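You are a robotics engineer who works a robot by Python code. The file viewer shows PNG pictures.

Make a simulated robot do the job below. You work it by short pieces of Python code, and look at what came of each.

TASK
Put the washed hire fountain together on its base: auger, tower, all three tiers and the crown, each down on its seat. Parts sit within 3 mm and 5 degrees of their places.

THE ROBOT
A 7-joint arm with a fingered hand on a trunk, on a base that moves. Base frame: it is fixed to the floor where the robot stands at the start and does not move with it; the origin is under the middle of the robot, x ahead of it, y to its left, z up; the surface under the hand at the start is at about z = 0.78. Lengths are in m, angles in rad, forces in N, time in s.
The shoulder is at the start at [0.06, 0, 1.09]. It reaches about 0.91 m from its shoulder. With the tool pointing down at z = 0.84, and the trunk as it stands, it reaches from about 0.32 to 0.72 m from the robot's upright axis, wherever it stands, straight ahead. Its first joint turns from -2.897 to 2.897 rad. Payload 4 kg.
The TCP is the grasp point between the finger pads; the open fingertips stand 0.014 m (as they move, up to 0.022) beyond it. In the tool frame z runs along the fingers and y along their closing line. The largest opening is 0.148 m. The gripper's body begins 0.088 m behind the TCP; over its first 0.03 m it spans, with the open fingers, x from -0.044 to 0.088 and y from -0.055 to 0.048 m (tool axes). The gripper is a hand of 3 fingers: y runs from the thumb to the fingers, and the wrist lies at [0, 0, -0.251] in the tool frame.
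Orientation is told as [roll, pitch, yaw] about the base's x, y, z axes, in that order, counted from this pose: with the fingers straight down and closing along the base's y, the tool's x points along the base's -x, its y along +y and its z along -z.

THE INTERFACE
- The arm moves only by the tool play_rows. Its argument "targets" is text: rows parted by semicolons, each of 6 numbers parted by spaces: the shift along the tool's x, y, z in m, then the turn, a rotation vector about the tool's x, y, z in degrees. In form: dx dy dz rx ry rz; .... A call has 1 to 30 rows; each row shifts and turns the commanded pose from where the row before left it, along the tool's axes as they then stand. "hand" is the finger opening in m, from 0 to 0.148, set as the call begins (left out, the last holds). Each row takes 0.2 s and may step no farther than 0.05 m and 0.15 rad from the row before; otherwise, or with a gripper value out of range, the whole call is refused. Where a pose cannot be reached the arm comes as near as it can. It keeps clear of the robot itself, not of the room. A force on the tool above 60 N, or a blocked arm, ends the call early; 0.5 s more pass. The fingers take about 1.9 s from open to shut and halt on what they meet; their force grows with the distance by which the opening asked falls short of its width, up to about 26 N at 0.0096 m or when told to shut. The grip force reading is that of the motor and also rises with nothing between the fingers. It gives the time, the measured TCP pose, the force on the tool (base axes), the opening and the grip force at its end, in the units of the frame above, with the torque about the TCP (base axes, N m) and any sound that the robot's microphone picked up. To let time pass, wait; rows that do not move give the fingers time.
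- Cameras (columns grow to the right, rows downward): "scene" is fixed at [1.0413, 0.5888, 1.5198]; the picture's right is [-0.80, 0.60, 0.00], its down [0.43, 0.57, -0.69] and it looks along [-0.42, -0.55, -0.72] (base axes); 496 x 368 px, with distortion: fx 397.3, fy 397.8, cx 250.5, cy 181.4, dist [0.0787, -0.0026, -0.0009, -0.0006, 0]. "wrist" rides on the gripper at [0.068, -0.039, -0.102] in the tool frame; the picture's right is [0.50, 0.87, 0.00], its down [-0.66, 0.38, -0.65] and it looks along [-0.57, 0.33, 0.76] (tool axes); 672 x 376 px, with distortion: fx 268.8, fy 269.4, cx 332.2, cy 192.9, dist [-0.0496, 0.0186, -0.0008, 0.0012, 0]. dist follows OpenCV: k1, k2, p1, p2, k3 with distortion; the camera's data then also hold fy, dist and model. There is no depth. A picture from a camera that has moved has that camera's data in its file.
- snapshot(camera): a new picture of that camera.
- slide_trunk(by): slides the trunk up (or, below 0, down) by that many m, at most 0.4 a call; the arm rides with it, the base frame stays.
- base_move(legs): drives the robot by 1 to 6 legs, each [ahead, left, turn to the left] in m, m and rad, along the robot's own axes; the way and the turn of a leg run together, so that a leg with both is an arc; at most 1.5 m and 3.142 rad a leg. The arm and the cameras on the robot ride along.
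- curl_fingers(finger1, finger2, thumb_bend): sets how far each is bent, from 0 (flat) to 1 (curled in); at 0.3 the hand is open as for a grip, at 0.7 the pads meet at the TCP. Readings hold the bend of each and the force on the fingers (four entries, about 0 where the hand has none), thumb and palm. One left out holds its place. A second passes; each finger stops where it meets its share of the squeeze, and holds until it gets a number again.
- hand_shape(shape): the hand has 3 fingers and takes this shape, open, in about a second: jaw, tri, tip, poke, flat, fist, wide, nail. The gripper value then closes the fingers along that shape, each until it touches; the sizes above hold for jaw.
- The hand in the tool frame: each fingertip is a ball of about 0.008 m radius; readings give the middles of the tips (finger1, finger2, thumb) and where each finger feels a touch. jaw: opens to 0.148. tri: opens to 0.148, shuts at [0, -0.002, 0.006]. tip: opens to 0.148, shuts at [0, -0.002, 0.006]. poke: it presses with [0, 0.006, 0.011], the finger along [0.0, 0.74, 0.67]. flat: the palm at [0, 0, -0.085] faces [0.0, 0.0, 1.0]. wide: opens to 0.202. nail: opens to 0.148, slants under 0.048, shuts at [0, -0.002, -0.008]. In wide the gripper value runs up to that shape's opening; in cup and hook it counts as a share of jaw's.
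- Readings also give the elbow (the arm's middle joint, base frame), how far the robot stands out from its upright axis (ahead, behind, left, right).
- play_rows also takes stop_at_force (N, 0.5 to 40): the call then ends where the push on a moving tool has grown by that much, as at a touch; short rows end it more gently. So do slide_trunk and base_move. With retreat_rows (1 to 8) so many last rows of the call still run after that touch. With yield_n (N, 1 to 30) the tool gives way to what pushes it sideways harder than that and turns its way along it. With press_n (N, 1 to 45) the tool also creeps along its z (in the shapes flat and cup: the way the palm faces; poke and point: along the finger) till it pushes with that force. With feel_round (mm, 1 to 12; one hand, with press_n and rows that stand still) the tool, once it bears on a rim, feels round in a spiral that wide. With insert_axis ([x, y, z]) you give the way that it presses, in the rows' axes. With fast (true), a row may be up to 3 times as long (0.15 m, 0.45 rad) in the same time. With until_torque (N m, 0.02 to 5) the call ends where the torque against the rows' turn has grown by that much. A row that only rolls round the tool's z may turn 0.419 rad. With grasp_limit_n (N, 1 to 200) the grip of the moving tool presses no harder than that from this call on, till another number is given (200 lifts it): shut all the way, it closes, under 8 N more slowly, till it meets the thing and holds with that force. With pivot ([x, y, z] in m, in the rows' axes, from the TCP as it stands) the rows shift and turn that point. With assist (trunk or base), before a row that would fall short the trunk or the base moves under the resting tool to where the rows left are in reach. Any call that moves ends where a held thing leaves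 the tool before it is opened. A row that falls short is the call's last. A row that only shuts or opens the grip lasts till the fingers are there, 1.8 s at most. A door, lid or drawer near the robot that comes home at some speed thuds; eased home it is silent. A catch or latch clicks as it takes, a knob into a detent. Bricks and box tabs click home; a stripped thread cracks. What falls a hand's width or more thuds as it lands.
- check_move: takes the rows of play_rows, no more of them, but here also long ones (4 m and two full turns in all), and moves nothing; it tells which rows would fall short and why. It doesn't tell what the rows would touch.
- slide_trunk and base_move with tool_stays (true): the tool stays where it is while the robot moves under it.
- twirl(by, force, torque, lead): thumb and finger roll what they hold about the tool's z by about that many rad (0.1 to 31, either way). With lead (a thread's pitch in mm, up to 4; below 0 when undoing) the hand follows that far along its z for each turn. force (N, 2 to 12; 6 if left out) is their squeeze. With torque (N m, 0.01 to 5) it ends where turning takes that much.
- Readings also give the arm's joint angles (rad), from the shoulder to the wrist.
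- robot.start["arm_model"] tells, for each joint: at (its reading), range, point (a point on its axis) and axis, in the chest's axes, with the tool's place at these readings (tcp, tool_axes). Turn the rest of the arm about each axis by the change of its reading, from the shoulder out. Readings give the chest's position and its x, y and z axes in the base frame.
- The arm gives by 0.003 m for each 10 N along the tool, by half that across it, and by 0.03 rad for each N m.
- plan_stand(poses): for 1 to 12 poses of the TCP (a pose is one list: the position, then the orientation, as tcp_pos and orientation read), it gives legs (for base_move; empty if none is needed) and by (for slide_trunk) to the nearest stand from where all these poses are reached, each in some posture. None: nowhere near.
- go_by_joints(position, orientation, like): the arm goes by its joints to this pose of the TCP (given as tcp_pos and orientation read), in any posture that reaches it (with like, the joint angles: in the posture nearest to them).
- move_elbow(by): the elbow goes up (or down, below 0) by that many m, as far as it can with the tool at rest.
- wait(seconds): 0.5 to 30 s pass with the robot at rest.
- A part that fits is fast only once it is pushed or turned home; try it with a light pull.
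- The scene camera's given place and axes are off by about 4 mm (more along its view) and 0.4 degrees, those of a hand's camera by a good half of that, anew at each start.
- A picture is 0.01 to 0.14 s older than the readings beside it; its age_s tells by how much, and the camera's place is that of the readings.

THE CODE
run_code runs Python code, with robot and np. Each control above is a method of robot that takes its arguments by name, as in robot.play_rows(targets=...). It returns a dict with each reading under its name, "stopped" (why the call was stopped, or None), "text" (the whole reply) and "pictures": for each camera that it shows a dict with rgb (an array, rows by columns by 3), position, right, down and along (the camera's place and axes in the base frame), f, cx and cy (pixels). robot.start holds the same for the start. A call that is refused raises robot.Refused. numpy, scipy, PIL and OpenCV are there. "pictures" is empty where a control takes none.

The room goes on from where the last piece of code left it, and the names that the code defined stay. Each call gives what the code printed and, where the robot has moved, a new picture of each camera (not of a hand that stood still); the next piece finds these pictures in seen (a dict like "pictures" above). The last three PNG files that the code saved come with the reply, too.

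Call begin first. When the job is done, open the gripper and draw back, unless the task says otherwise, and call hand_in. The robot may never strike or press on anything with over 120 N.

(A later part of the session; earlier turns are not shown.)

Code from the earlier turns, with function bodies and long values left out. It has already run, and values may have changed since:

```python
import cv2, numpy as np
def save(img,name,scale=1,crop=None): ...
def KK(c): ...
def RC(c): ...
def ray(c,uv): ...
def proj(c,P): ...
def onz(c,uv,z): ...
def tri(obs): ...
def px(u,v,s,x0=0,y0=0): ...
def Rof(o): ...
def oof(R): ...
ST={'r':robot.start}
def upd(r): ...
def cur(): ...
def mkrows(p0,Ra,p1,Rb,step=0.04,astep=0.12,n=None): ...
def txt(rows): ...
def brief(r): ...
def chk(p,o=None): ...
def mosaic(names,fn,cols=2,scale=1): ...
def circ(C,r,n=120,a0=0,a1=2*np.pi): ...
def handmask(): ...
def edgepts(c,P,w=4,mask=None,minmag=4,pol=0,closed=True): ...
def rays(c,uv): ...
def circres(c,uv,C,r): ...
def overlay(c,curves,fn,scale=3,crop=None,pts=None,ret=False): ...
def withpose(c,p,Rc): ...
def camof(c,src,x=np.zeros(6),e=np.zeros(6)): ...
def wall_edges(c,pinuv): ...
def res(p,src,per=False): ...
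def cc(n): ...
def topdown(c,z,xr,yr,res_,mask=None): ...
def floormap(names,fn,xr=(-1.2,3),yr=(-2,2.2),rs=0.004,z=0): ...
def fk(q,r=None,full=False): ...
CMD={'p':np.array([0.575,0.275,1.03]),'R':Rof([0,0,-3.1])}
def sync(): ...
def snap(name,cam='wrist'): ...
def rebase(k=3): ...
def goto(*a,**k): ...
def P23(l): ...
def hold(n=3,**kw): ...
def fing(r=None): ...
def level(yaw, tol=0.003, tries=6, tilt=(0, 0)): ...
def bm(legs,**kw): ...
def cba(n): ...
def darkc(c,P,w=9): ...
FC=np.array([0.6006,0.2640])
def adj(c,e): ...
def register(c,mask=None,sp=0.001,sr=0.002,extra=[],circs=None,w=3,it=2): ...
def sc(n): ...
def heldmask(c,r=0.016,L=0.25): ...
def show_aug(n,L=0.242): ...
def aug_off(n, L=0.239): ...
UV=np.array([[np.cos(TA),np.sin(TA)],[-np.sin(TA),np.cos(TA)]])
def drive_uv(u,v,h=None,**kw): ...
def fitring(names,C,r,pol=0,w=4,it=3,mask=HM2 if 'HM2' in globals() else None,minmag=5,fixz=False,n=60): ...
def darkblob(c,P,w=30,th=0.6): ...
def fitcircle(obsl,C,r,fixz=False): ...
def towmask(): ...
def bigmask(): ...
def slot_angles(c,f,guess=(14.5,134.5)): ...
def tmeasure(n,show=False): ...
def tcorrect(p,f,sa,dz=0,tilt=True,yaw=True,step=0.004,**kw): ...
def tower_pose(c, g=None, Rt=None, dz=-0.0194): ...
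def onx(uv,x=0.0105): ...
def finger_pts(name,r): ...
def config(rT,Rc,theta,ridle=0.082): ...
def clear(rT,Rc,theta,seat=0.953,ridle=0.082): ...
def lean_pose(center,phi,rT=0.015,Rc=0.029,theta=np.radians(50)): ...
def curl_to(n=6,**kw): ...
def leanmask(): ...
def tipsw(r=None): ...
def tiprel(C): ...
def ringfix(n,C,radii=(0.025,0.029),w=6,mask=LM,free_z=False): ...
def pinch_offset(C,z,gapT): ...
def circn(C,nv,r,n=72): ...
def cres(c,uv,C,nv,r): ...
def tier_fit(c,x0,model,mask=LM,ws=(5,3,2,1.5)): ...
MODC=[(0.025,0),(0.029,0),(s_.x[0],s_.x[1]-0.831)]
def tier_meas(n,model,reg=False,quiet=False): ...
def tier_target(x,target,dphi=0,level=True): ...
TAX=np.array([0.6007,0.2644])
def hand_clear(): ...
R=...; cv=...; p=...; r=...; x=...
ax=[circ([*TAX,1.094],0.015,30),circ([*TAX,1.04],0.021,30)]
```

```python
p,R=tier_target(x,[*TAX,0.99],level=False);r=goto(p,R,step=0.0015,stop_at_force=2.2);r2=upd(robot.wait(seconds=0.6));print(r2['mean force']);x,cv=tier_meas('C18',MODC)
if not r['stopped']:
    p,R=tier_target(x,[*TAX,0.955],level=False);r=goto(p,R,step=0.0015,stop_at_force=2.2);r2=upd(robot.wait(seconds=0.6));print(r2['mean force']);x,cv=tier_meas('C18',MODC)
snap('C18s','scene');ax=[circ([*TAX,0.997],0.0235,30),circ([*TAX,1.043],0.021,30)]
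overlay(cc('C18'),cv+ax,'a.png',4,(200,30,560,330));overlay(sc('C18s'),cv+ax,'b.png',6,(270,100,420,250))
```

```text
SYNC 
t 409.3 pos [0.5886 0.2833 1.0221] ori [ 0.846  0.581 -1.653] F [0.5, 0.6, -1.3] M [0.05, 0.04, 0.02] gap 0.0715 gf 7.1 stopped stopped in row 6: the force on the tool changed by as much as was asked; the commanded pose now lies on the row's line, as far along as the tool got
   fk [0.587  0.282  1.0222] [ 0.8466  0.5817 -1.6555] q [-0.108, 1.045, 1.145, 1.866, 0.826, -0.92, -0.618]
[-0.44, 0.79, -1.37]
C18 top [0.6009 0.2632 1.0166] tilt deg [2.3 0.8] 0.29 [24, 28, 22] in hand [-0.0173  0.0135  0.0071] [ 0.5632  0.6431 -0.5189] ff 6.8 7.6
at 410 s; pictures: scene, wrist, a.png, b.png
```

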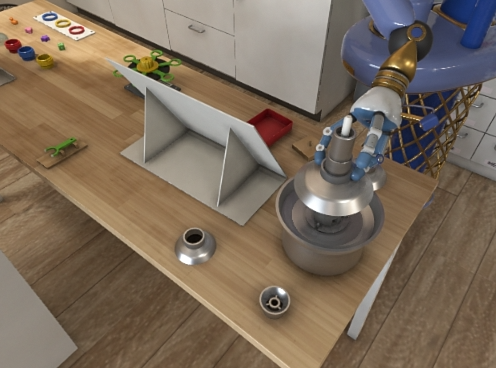

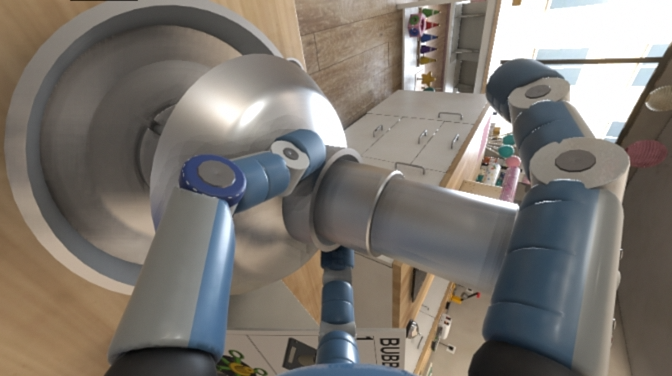

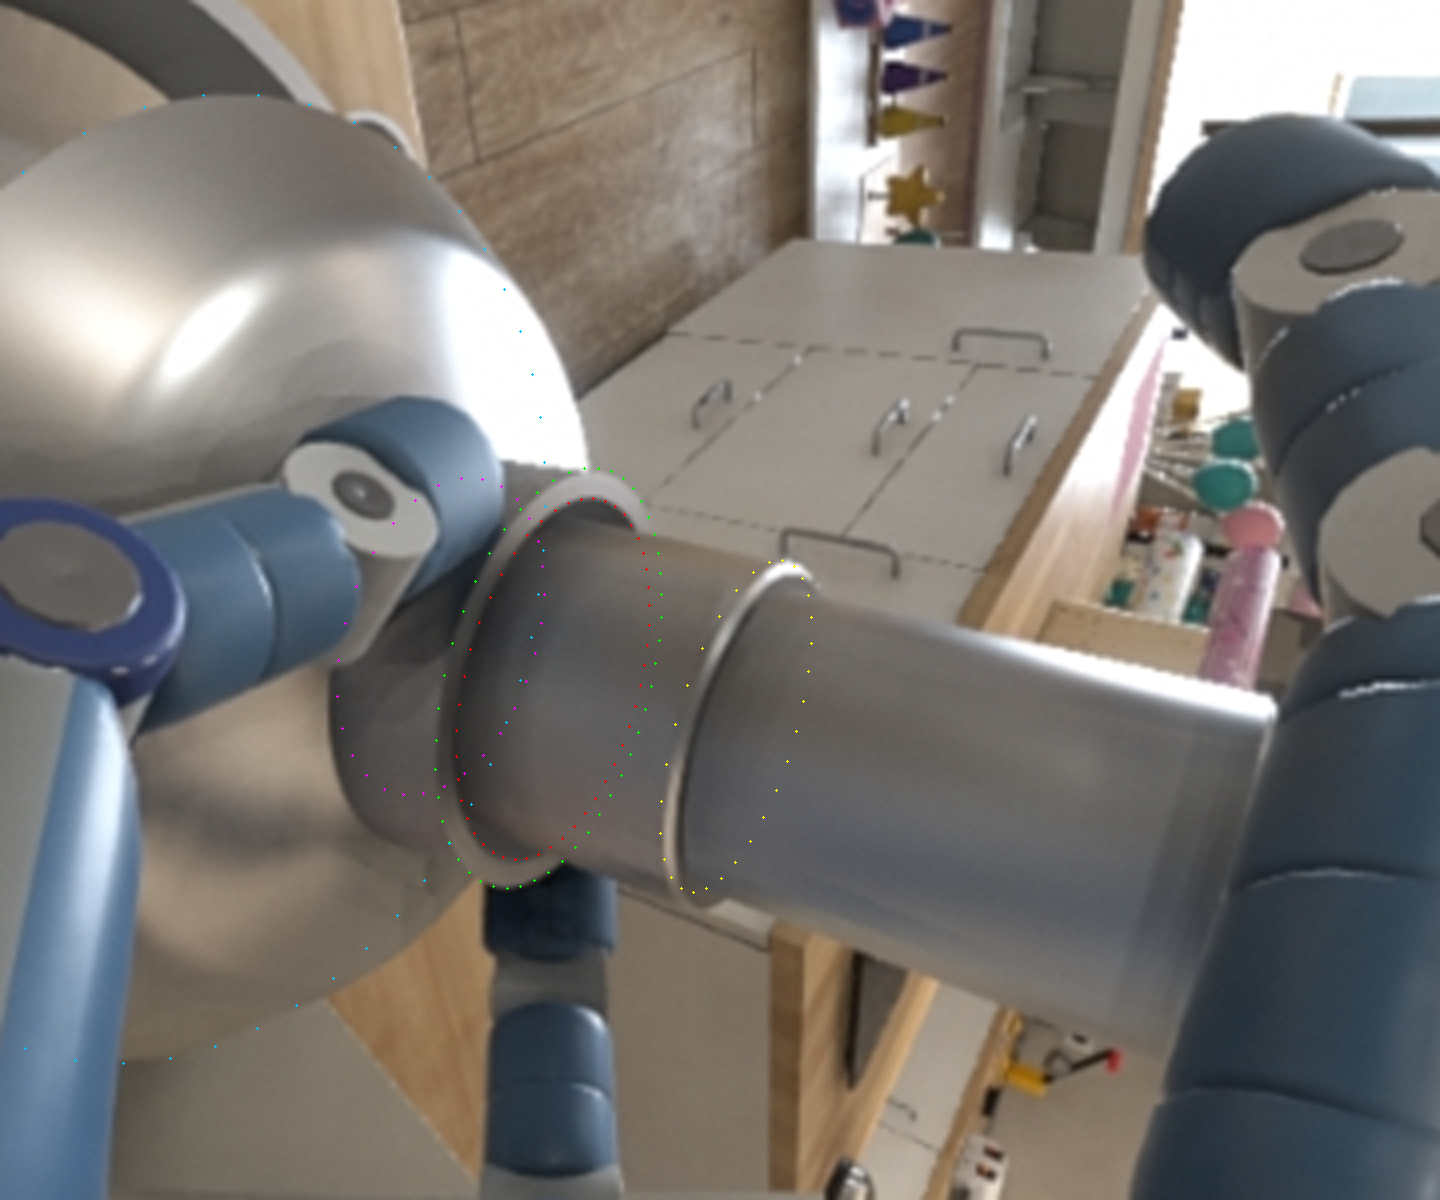

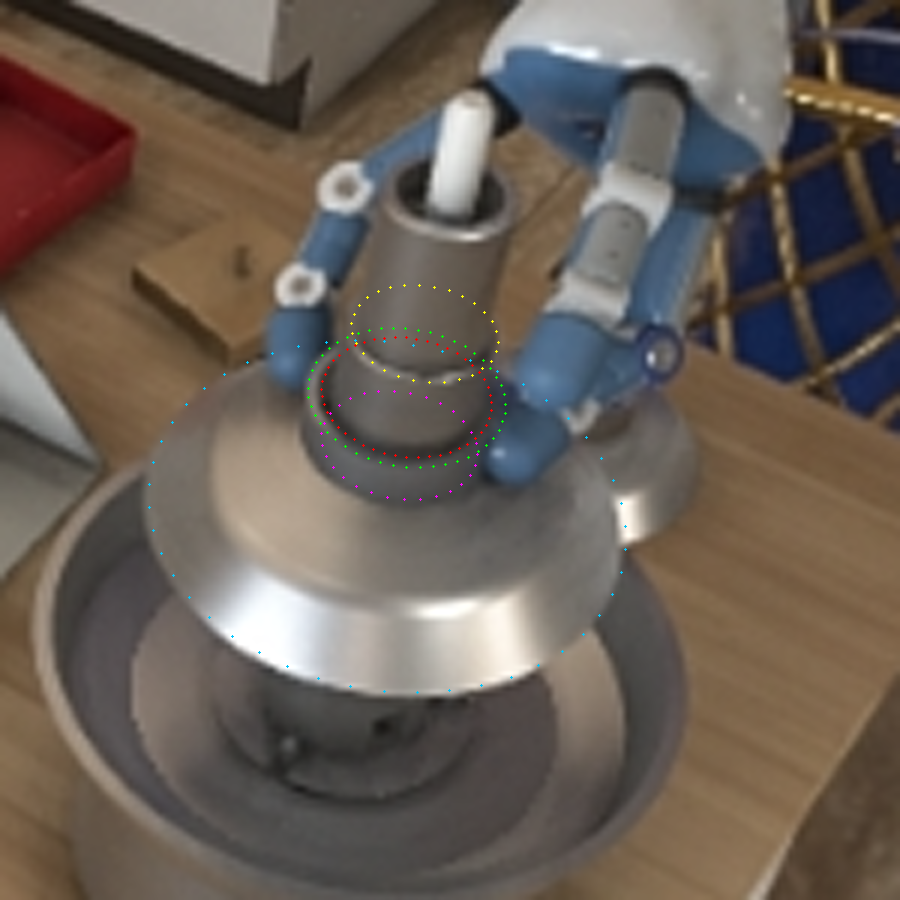

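```python
r=goto(CMD['p']+[-0.0008,0.0013,0.0],None,quiet=True);r2=upd(robot.wait(seconds=0.8));print(r2['mean force'],r2['tcp_pos']);x,cv=tier_meas('C19',MODC)
for i in range(7):
    F=np.array(r2['mean force']);d=np.where(np.linalg.norm(F[:2])>0.4,F[:2]*0.001,0)
    r=goto(CMD['p']+np.r_[d,-0.009],None,step=0.0015,stop_at_force=2.5,quiet=True);r2=upd(robot.wait(seconds=0.8));print(r2['mean force'],r2['tcp_pos']);x,cv=tier_meas('C19',MODC)
    if r['stopped'] or x[2]<0.96:break
snap('C19s','scene');ax=[circ([*TAX,0.997],0.0235,30),circ([*TAX,1.043],0.021,30)]
overlay(cc('C19'),cv+ax,'a.png',4,(200,30,560,330));overlay(sc('C19s'),cv+ax,'b.png',6,(270,100,420,250))
```

```text
[0.59, -1.38, -1.15] [0.5884, 0.2834, 1.0202]
C19 top [0.6015 0.2657 1.0149] tilt deg [2.7 1. ] 0.3 [10, 13, 11] in hand [-0.0169  0.0136  0.0083] [ 0.5654  0.6475 -0.5109] ff 8.0 8.5
[-1.64, 0.51, 0.02] [0.5875, 0.283, 1.0122]
C19 top [0.6026 0.2642 1.0047] tilt deg [3.7 0.1] 0.3 [9, 11, 9] in hand [-0.018   0.0135  0.0104] [ 0.5551  0.6639 -0.5011] ff 8.0 9.2
[-0.38, -0.68, 0.39] [0.5863, 0.2826, 1.0027]
C19 top [0.6025 0.2643 0.9958] tilt deg [ 2.3 -0.1] 0.46 [21, 9, 9] in hand [-0.0181  0.0145  0.0111] [ 0.5489  0.653  -0.5217] ff 8.7 8.2
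[-0.09, -0.34, 0.0] [0.5856, 0.2826, 0.9941]
C19 top [0.6    0.265  0.9898] tilt deg [-0.1  4.3] 0.31 [14, 23, 25] in hand [-0.0155  0.0145  0.0088] [ 0.6105  0.5885 -0.5301] ff 8.6 8.4
[-0.19, -0.54, -0.18] [0.5847, 0.2836, 0.9858]
C19 top [0.6005 0.265  0.981 ] tilt deg [0.2 4.4] 0.3 [15, 24, 20] in hand [-0.0156  0.0145  0.009 ] [ 0.6111  0.5925 -0.5249] ff 8.6 8.1
[0.24, 0.39, 0.37] [0.5847, 0.2817, 0.9771]
C19 top [0.6    0.2638 0.9726] tilt deg [-0.9  3.6] 0.3 [15, 20, 24] in hand [-0.0154  0.0147  0.009 ] [ 0.5944  0.5852 -0.5515] ff 8.0 8.3
SYNC 
t 425.7 pos [0.5853 0.2827 0.9744] ori [ 0.842  0.574 -1.656] F [0.6, 0.5, 1.0] M [0.07, -0.01, -0.03] gap 0.0703 gf 8.2 stopped stopped in row 3: the force on the tool changed by as much as was asked; the commanded pose now lies on the row's line, as far along as the tool got
   fk [0.5844 0.2808 0.9759] [ 0.8429  0.5756 -1.6569] q [-0.141, 1.124, 1.075, 1.869, 0.71, -0.942, -0.539]
[-0.49, 0.3, 0.26] [0.5853, 0.2827, 0.9744]
C19 top [0.6009 0.2648 0.971 ] tilt deg [-0.1  2.6] 0.33 [12, 18, 24] in hand [-0.0157  0.0157  0.0091] [ 0.5807  0.6035 -0.5463] ff 8.2 8.5
at 426 s; pictures: scene, wrist, a.png, b.png
```

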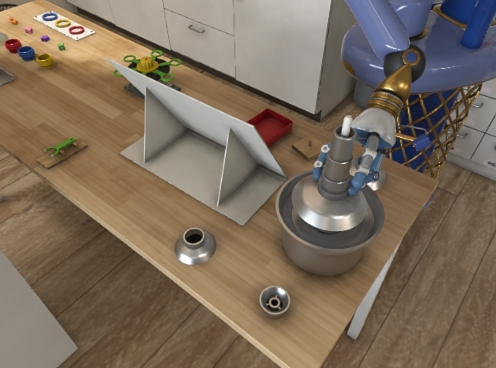

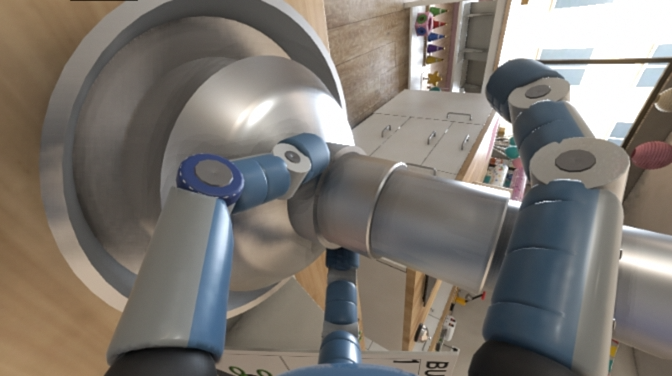

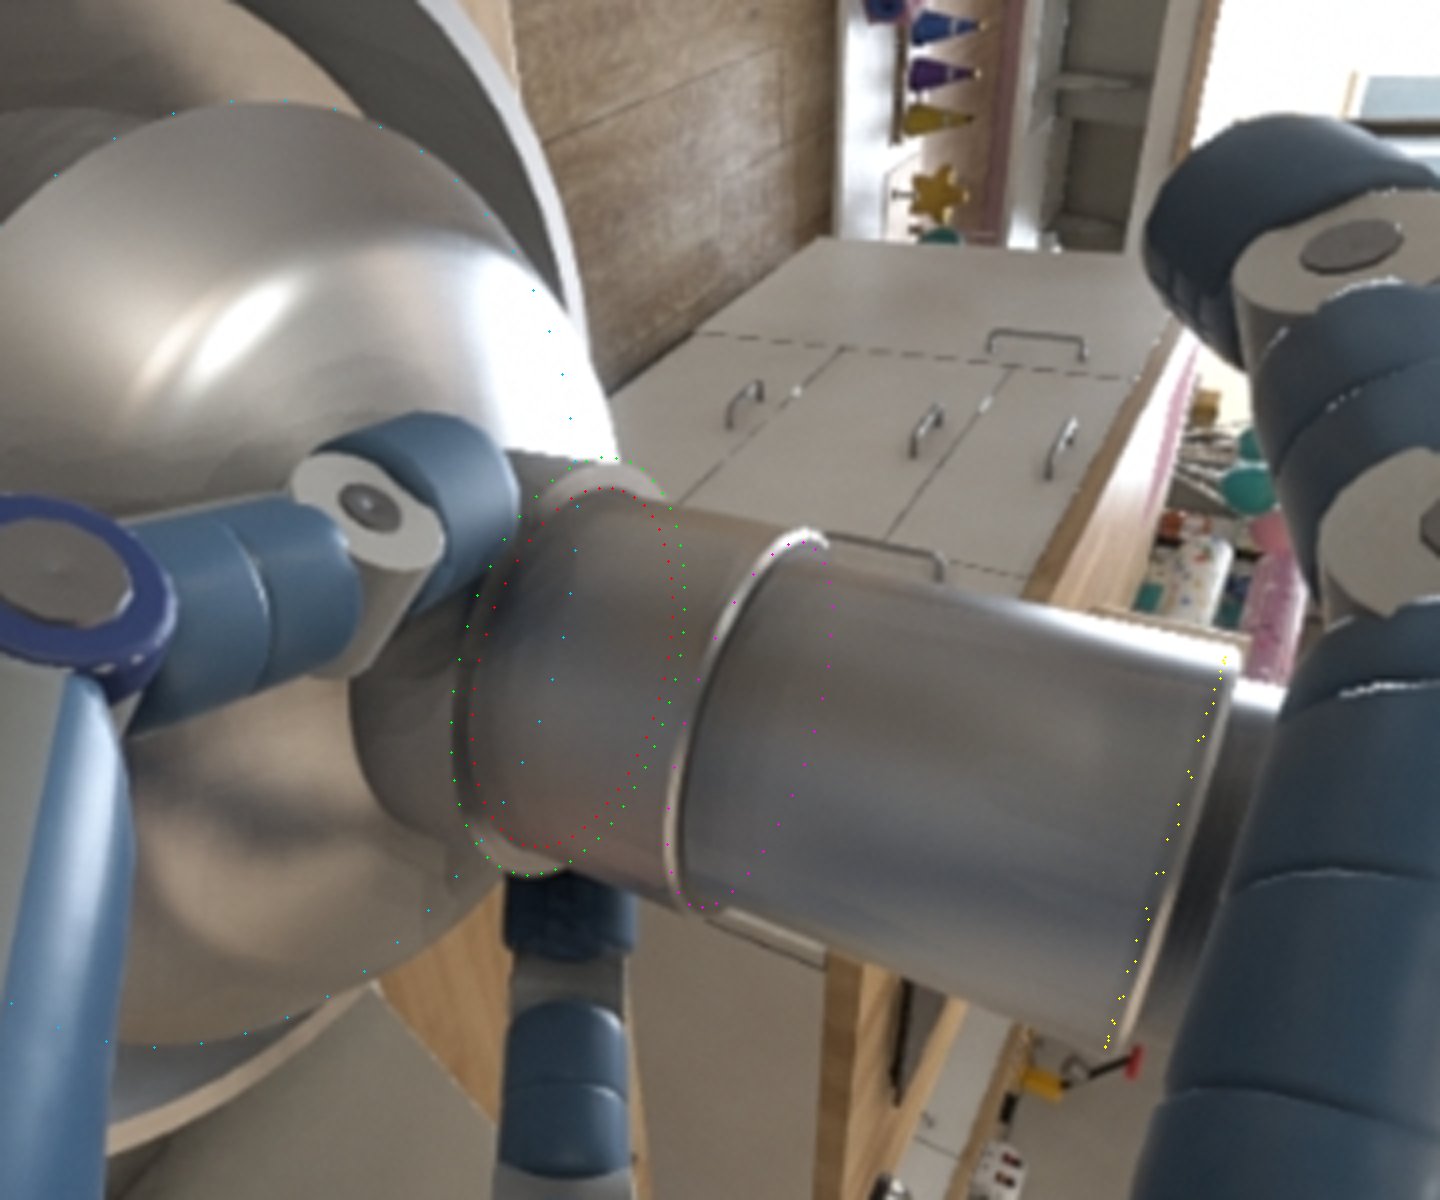

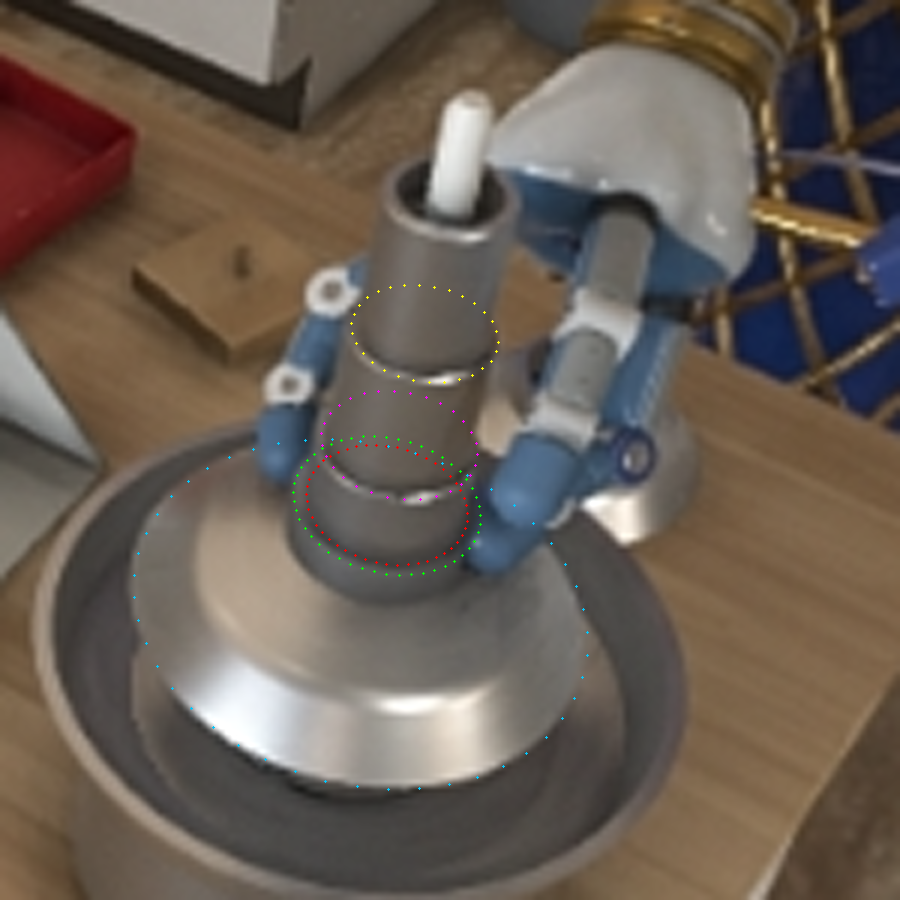

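```python
def release_lean(b=0.35):
    r=upd(robot.curl_fingers(finger2=b));r=upd(robot.curl_fingers(finger2=b));fing()
    T=tipsw();l=T[1]-T[2];l[2]=0;l/=np.linalg.norm(l);back=np.cross([0,0,1.],l);back*=np.sign(back@(-Rof(r['orientation'])[:,2]))
    r=goto(CMD['p']-0.005*l+[0,0,0.001],None,step=0.002,stop_at_force=3);fing()
    return l,back
l,back=release_lean();print(l,back);snap('C20');snap('C20s','scene')
r=goto(CMD['p']+0.07*back+[0,0,0.02],None,step=0.008,stop_at_force=3);snap('C21');snap('C21s','scene')
x,m,k,cv=tier_fit(cc('C21'),[*TAX,0.971,0,0],MODC,ws=(3,2,1.5));print(x,m,k)
cv=[circ([*TAX,0.971],0.029,40),circ([*TAX,0.9215],0.0737,60)];ax=[circ([*TAX,0.997],0.0235,30),circ([*TAX,1.043],0.021,30),circ([*TAX,1.094],0.015,30)]
overlay(cc('C21'),cv+ax,'a.png',2.3);overlay(sc('C21s'),cv+ax,'b.png',6,(270,100,420,250))
```

```text
gap 0.0707 gf 0.9 bend [0.32, 0.35, 0.66] ff [0.1, 0.0, 0.0, 0.0, 1.6, 0.1] tips [[0.0679, 0.0393, 0.0057], [-0.0619, 0.0371, 0.0057], [-0.0002, -0.0132, 0.0057]]
t 429.1 pos [0.5842 0.2851 0.9763] ori [ 0.845  0.575 -1.657] F [0.4, -0.3, 0.2] M [0.02, -0.03, 0.02] gap 0.0703 gf 0.0 stopped None
   fk [0.5833 0.2853 0.9768] [ 0.8444  0.5742 -1.6562] q [-0.154, 1.124, 1.075, 1.862, 0.717, -0.948, -0.541]
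gap 0.0703 gf 0.0 bend [0.32, 0.35, 0.67] ff [0.0, 0.0, 0.0, 0.0, 0.1, 0.0] tips [[0.0679, 0.0393, 0.0057], [-0.0619, 0.0371, 0.0057], [-0.0002, -0.0125, 0.0052]]
[ 0.3408 -0.9401  0.    ] [-0.9401 -0.3408  0.    ]
t 432.4 pos [0.5185 0.2617 0.9952] ori [ 0.843  0.574 -1.655] F [0.5, -0.3, 0.2] M [-0.01, -0.02, -0.01] gap 0.0703 gf 0.0 stopped None
   fk [0.5167 0.261  0.9964] [ 0.8428  0.5743 -1.6541] q [-0.072, 1.021, 1.148, 2.128, 0.724, -1.066, -0.426]
[ 0.6004  0.2628  0.97    0.0145 -0.0038] 0.3351038952507197 [36, 36, 28]
at 432 s; pictures: scene, wrist, a.png, b.png
```

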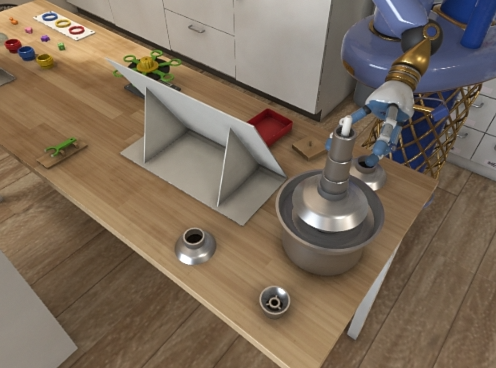

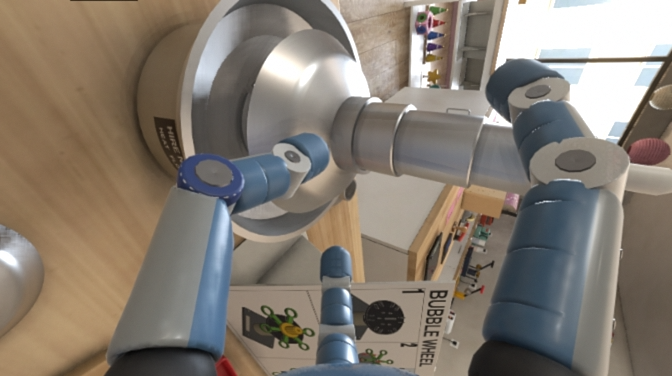

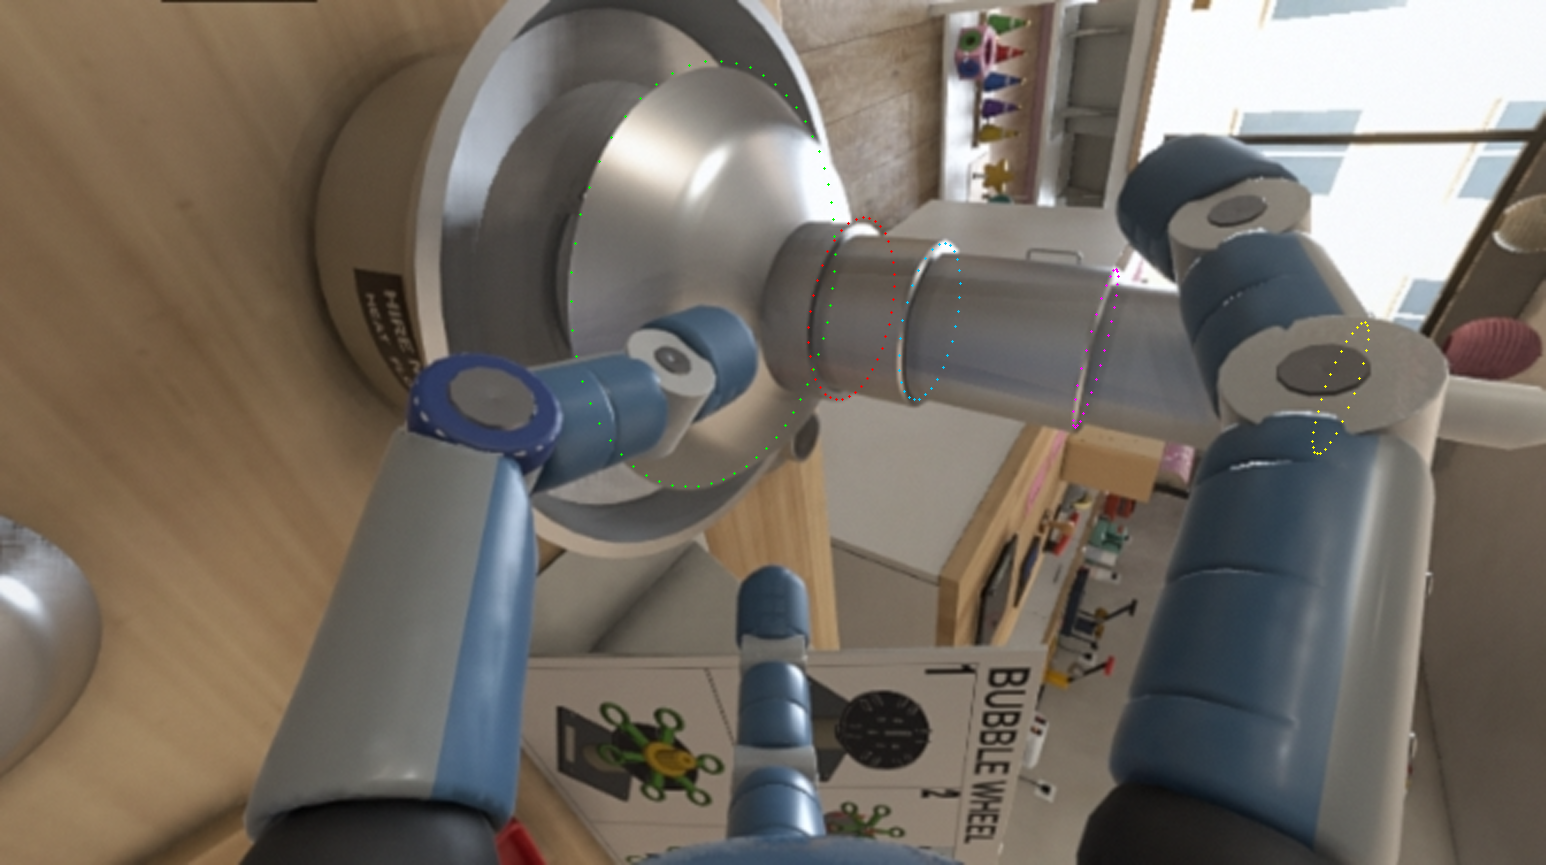

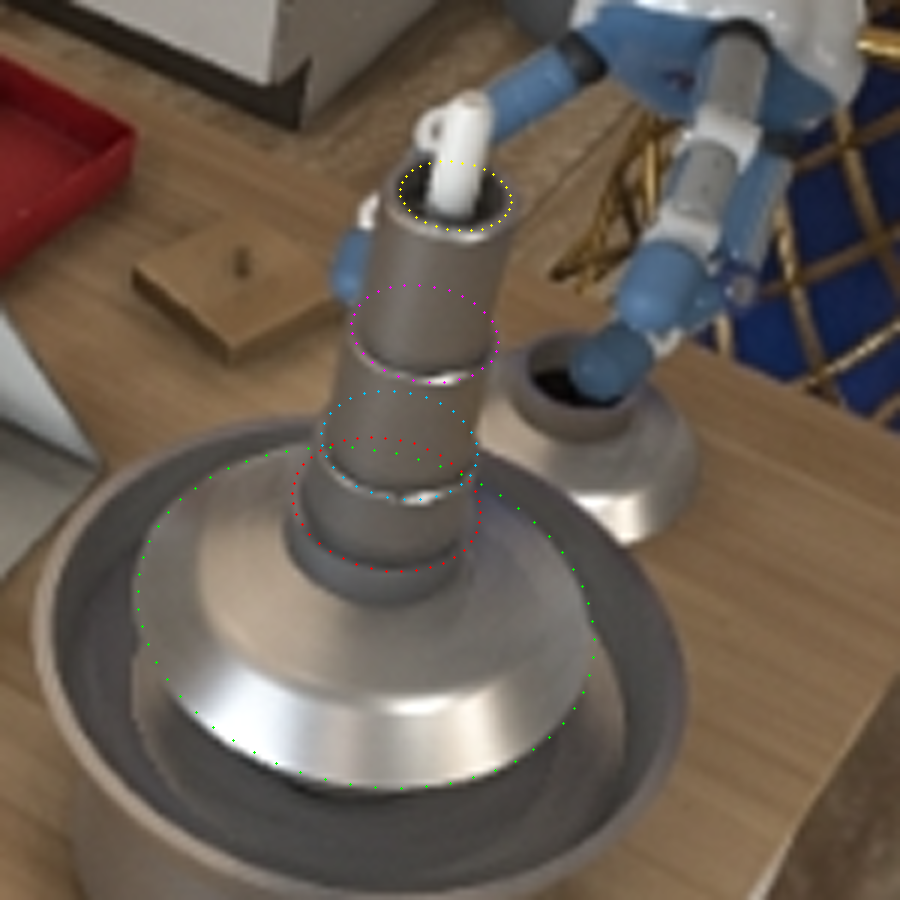

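```python
overlay(sc('U12s'),[circ([*TAX,0.951],0.0262,40),circ([*TAX,0.997],0.0237,40),circ([*TAX,1.043],0.0212,40)],'c.png',8,(290,120,380,240))
r=goto(CMD['p']+0.06*back+[0,0,0.05],None,step=0.02)
r=bm([[-0.125,0.04,0.0]]);print(UV@np.array(r['robot x, y, heading'][:2]))
TB=np.array([0.3646,0.1742])
curl_to(finger2=0.36,thumb_bend=0.665)
p,R,l=lean_pose([*TB,0.92],np.radians(200),Rc=0.024);chk(p,R)
r=goto(p,R,step=0.02);snap('B1');print(r['elbow'])
overlay(cc('B1'),[circ([*TB,0.824],0.022,40),circ([*TB,0.824],0.026,40),circ([*TB,0.782],0.06,60)],'a.png',2.3)
```

```text
t 433.7 pos [0.4624 0.2418 1.0449] ori [ 0.843  0.579 -1.654] F [0.1, -0.5, 0.0] M [-0.01, -0.01, 0.01] gap 0.0703 gf 0.0 stopped None
   fk [0.461  0.2409 1.0453] [ 0.8439  0.5772 -1.6539] q [0.035, 0.857, 1.312, 2.321, 0.862, -1.108, -0.38]
t 435.3 pos [0.3512 0.3155 1.0443] ori [ 0.843  0.577 -1.655] F [-0.4, 0.3, 1.0] M [-0.01, -0.02, -0.02] gap 0.0703 gf 0.1 stopped None
base [-0.1385, 0.0319, -0.282] [0.449, 0.344, 0.471, 0.301] [-0.1397, 0.0329, 1.1475]
[-0.1263  0.0651]
gap 0.0721 gf 0.1 bend [0.32, 0.36, 0.66] ff [0.0, 0.0, 0.0, 0.0, 0.1, 0.1] tips [[0.0679, 0.0393, 0.0057], [-0.0621, 0.0351, 0.0056], [-0.0002, -0.0161, 0.0055]]
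every row is in reach
fingertips at the last pose, as now bent (base frame): [[0.399, 0.237, 0.985], [0.38, 0.127, 0.918], [0.353, 0.203, 0.919]]
t 439.0 pos [0.3614 0.1958 0.9314] ori [ 0.733  0.525 -1.726] F [0.2, 0.7, 0.4] M [-0.01, 0.03, 0.02] gap 0.0721 gf 0.0 stopped None
   fk [0.3618 0.1943 0.9309] [ 0.7315  0.5253 -1.7273] q [0.283, 1.03, 1.066, 2.454, 0.489, -1.014, -0.34]
[0.1874, -0.1147, 1.3068]
at 439 s; pictures: scene, wrist, c.png, a.png
```

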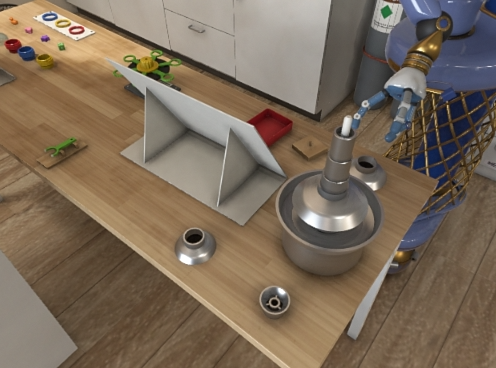

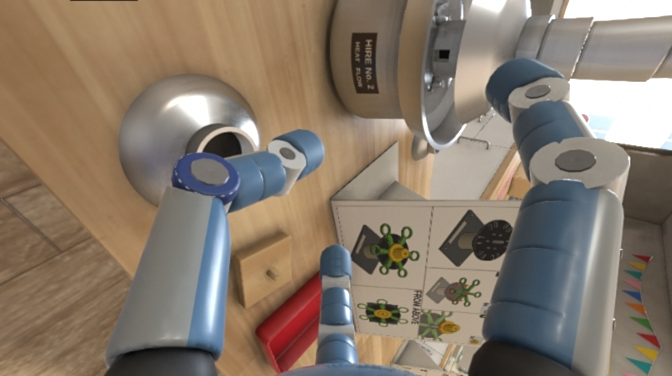

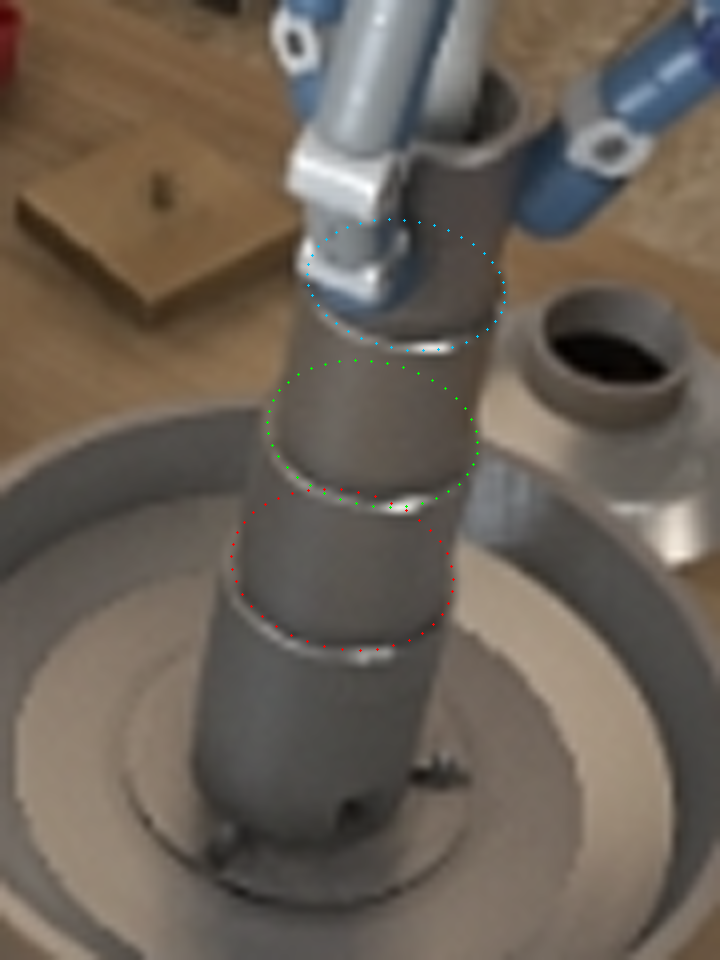

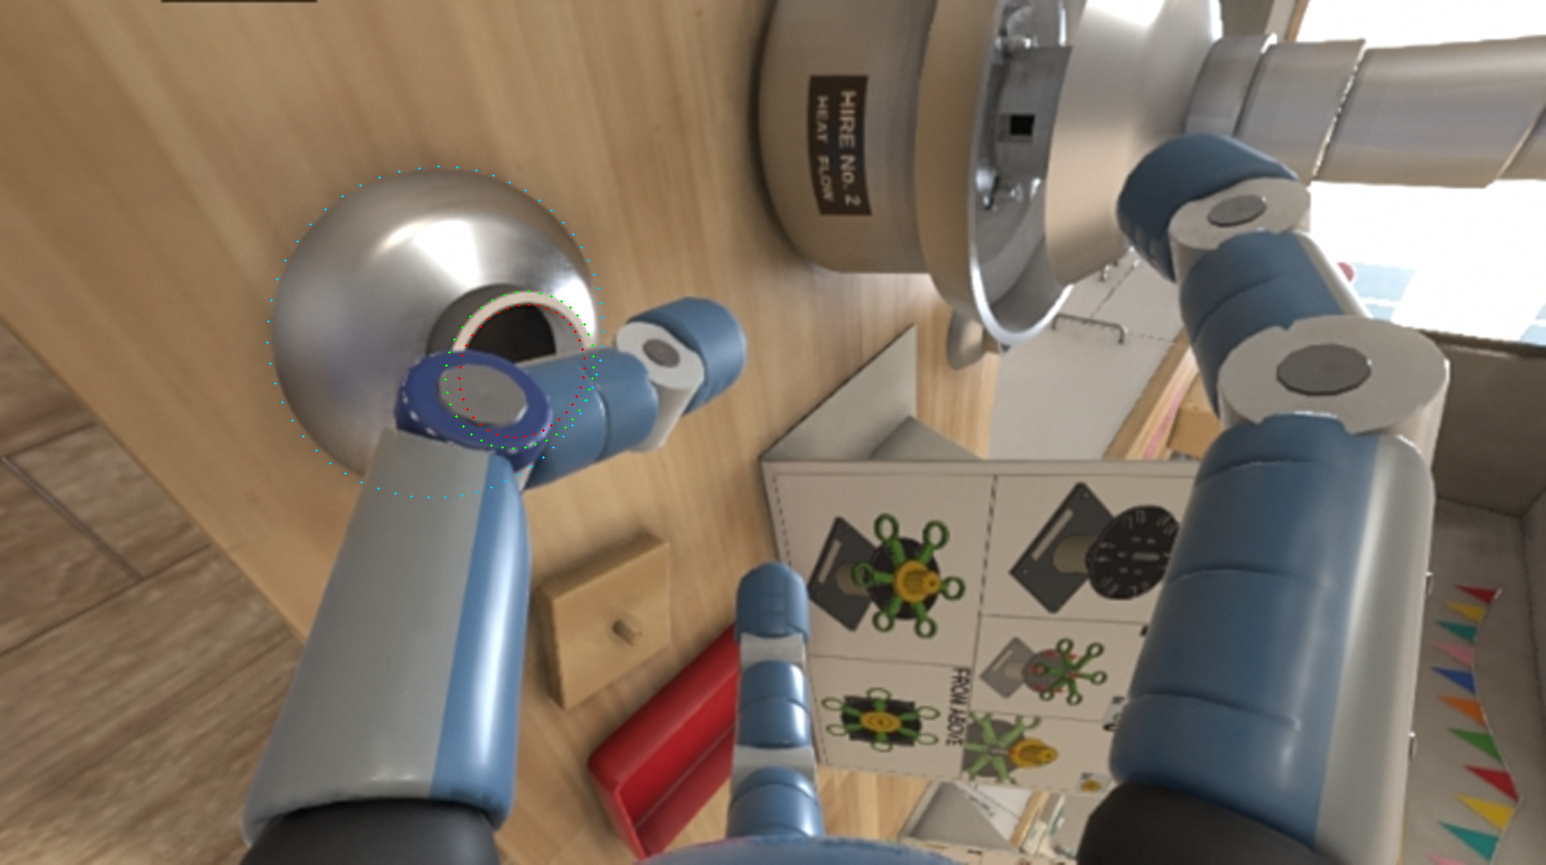

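```python
p,R,l=lean_pose([*TB,0.845],np.radians(200),Rc=0.024);r=goto(p-0.005*l,R,step=0.015,stop_at_force=4);snap('B2')
print(fitring(['B1','B2','a1','a2','a3'],[*TB,0.824],0.022,w=2,mask=None))
print(fitring(['a1','a2','a3'],[*TB,0.824],0.026,w=2,mask=None))
print(ringfix('B2',[*TB,0.824],radii=(0.0222,0.0262)),ringfix('B2',[*TB,0.824],radii=(0.0222,0.0262),free_z=True))
overlay(cc('B2'),[circ([*TB,0.824],0.0222,40),circ([*TB,0.824],0.0262,40),circ([*TB,0.782],0.059,60),circ([*TB,0.808],0.0262,40)],'a.png',4,(90,20,420,320))
```

```text
t 442.5 pos [0.3583 0.1999 0.8565] ori [ 0.731  0.522 -1.726] F [0.7, 0.0, -0.4] M [-0.02, 0.03, 0.02] gap 0.0721 gf 0.2 stopped None
   fk [0.3581 0.199  0.8551] [ 0.7309  0.5242 -1.7279] q [0.195, 1.264, 0.895, 2.377, 0.278, -1.134, -0.314]
(array([0.3649, 0.1749, 0.8248, 0.0221]), np.float64(0.29627261260853666), [29, 32, 60, 60, 60])
(array([0.3651, 0.175 , 0.8249, 0.0256]), np.float64(0.2683823394413952), [53, 56, 57])
(array([0.3657, 0.1698, 0.824 ]), np.float64(0.28080930538104315), [21, 8]) (array([0.3659, 0.1696, 0.8238]), np.float64(0.2401091783667674), [22, 8])
at 443 s; pictures: scene, wrist, a.png
```

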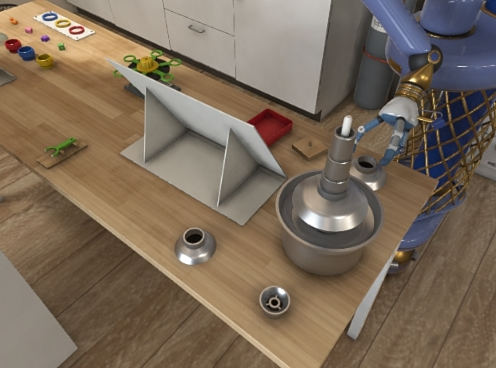

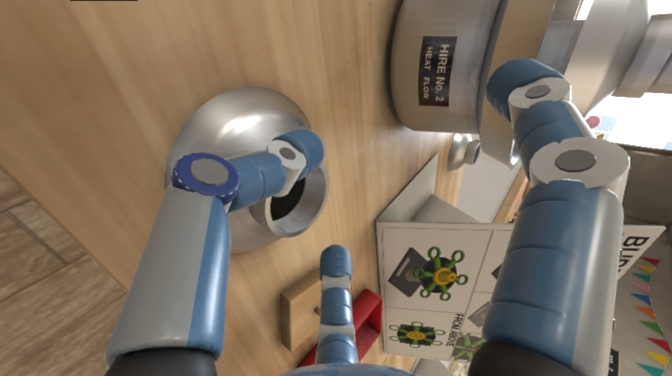

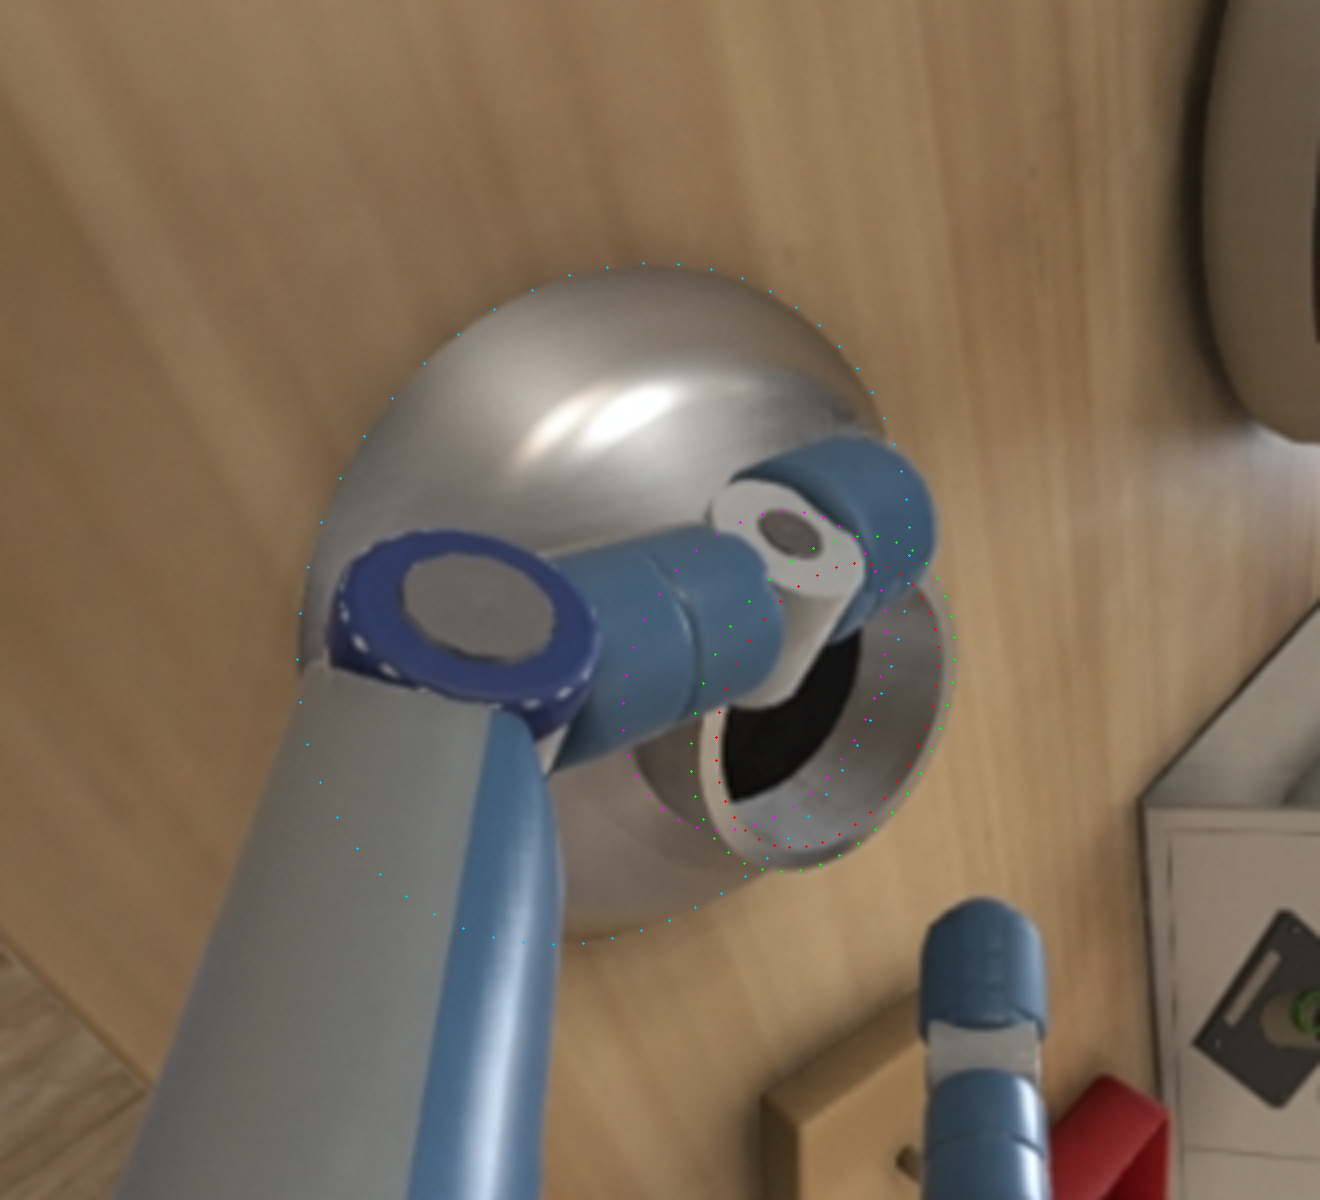

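```python
TB=np.array([0.365,0.175])
p,R,l=lean_pose([*TB,0.820],np.radians(200),Rc=0.024);r=goto(p-0.005*l,R,step=0.005,stop_at_force=3);fing();snap('B3')
MODB=[(0.0221,0),(0.0260,0),(0.0588,-0.043)]
x,m,k,cv=tier_fit(cc('B3'),[*TB,0.825,0,0],MODB,ws=(3,2,1.5));print(x,m,k);tiprel(x[:2])
overlay(cc('B3'),cv,'a.png',4,(130,40,420,320))
```

```text
t 444.2 pos [0.3588 0.2003 0.8318] ori [ 0.734  0.527 -1.726] F [-0.2, -0.8, -0.8] M [-0.06, 0.03, -0.01] gap 0.0721 gf 0.0 stopped None
   fk [0.3596 0.1997 0.8312] [ 0.7308  0.5233 -1.7272] q [0.173, 1.325, 0.846, 2.335, 0.22, -1.145, -0.304]
gap 0.0721 gf 0.0 bend [0.32, 0.36, 0.66] ff [0.0, 0.0, 0.1, 0.0, 0.0, 0.1] tips [[0.0679, 0.0393, 0.0057], [-0.0621, 0.0351, 0.0056], [-0.0002, -0.0161, 0.0055]]
[ 0.3636  0.1745  0.8244  0.0122 -0.0042] 0.31249106301489704 [46, 42, 19]
f2,thumb: radius [0.0441 0.0362] angle [-70.2707 109.0273] z [0.8173 0.8188]
at 444 s; pictures: scene, wrist, a.png
```

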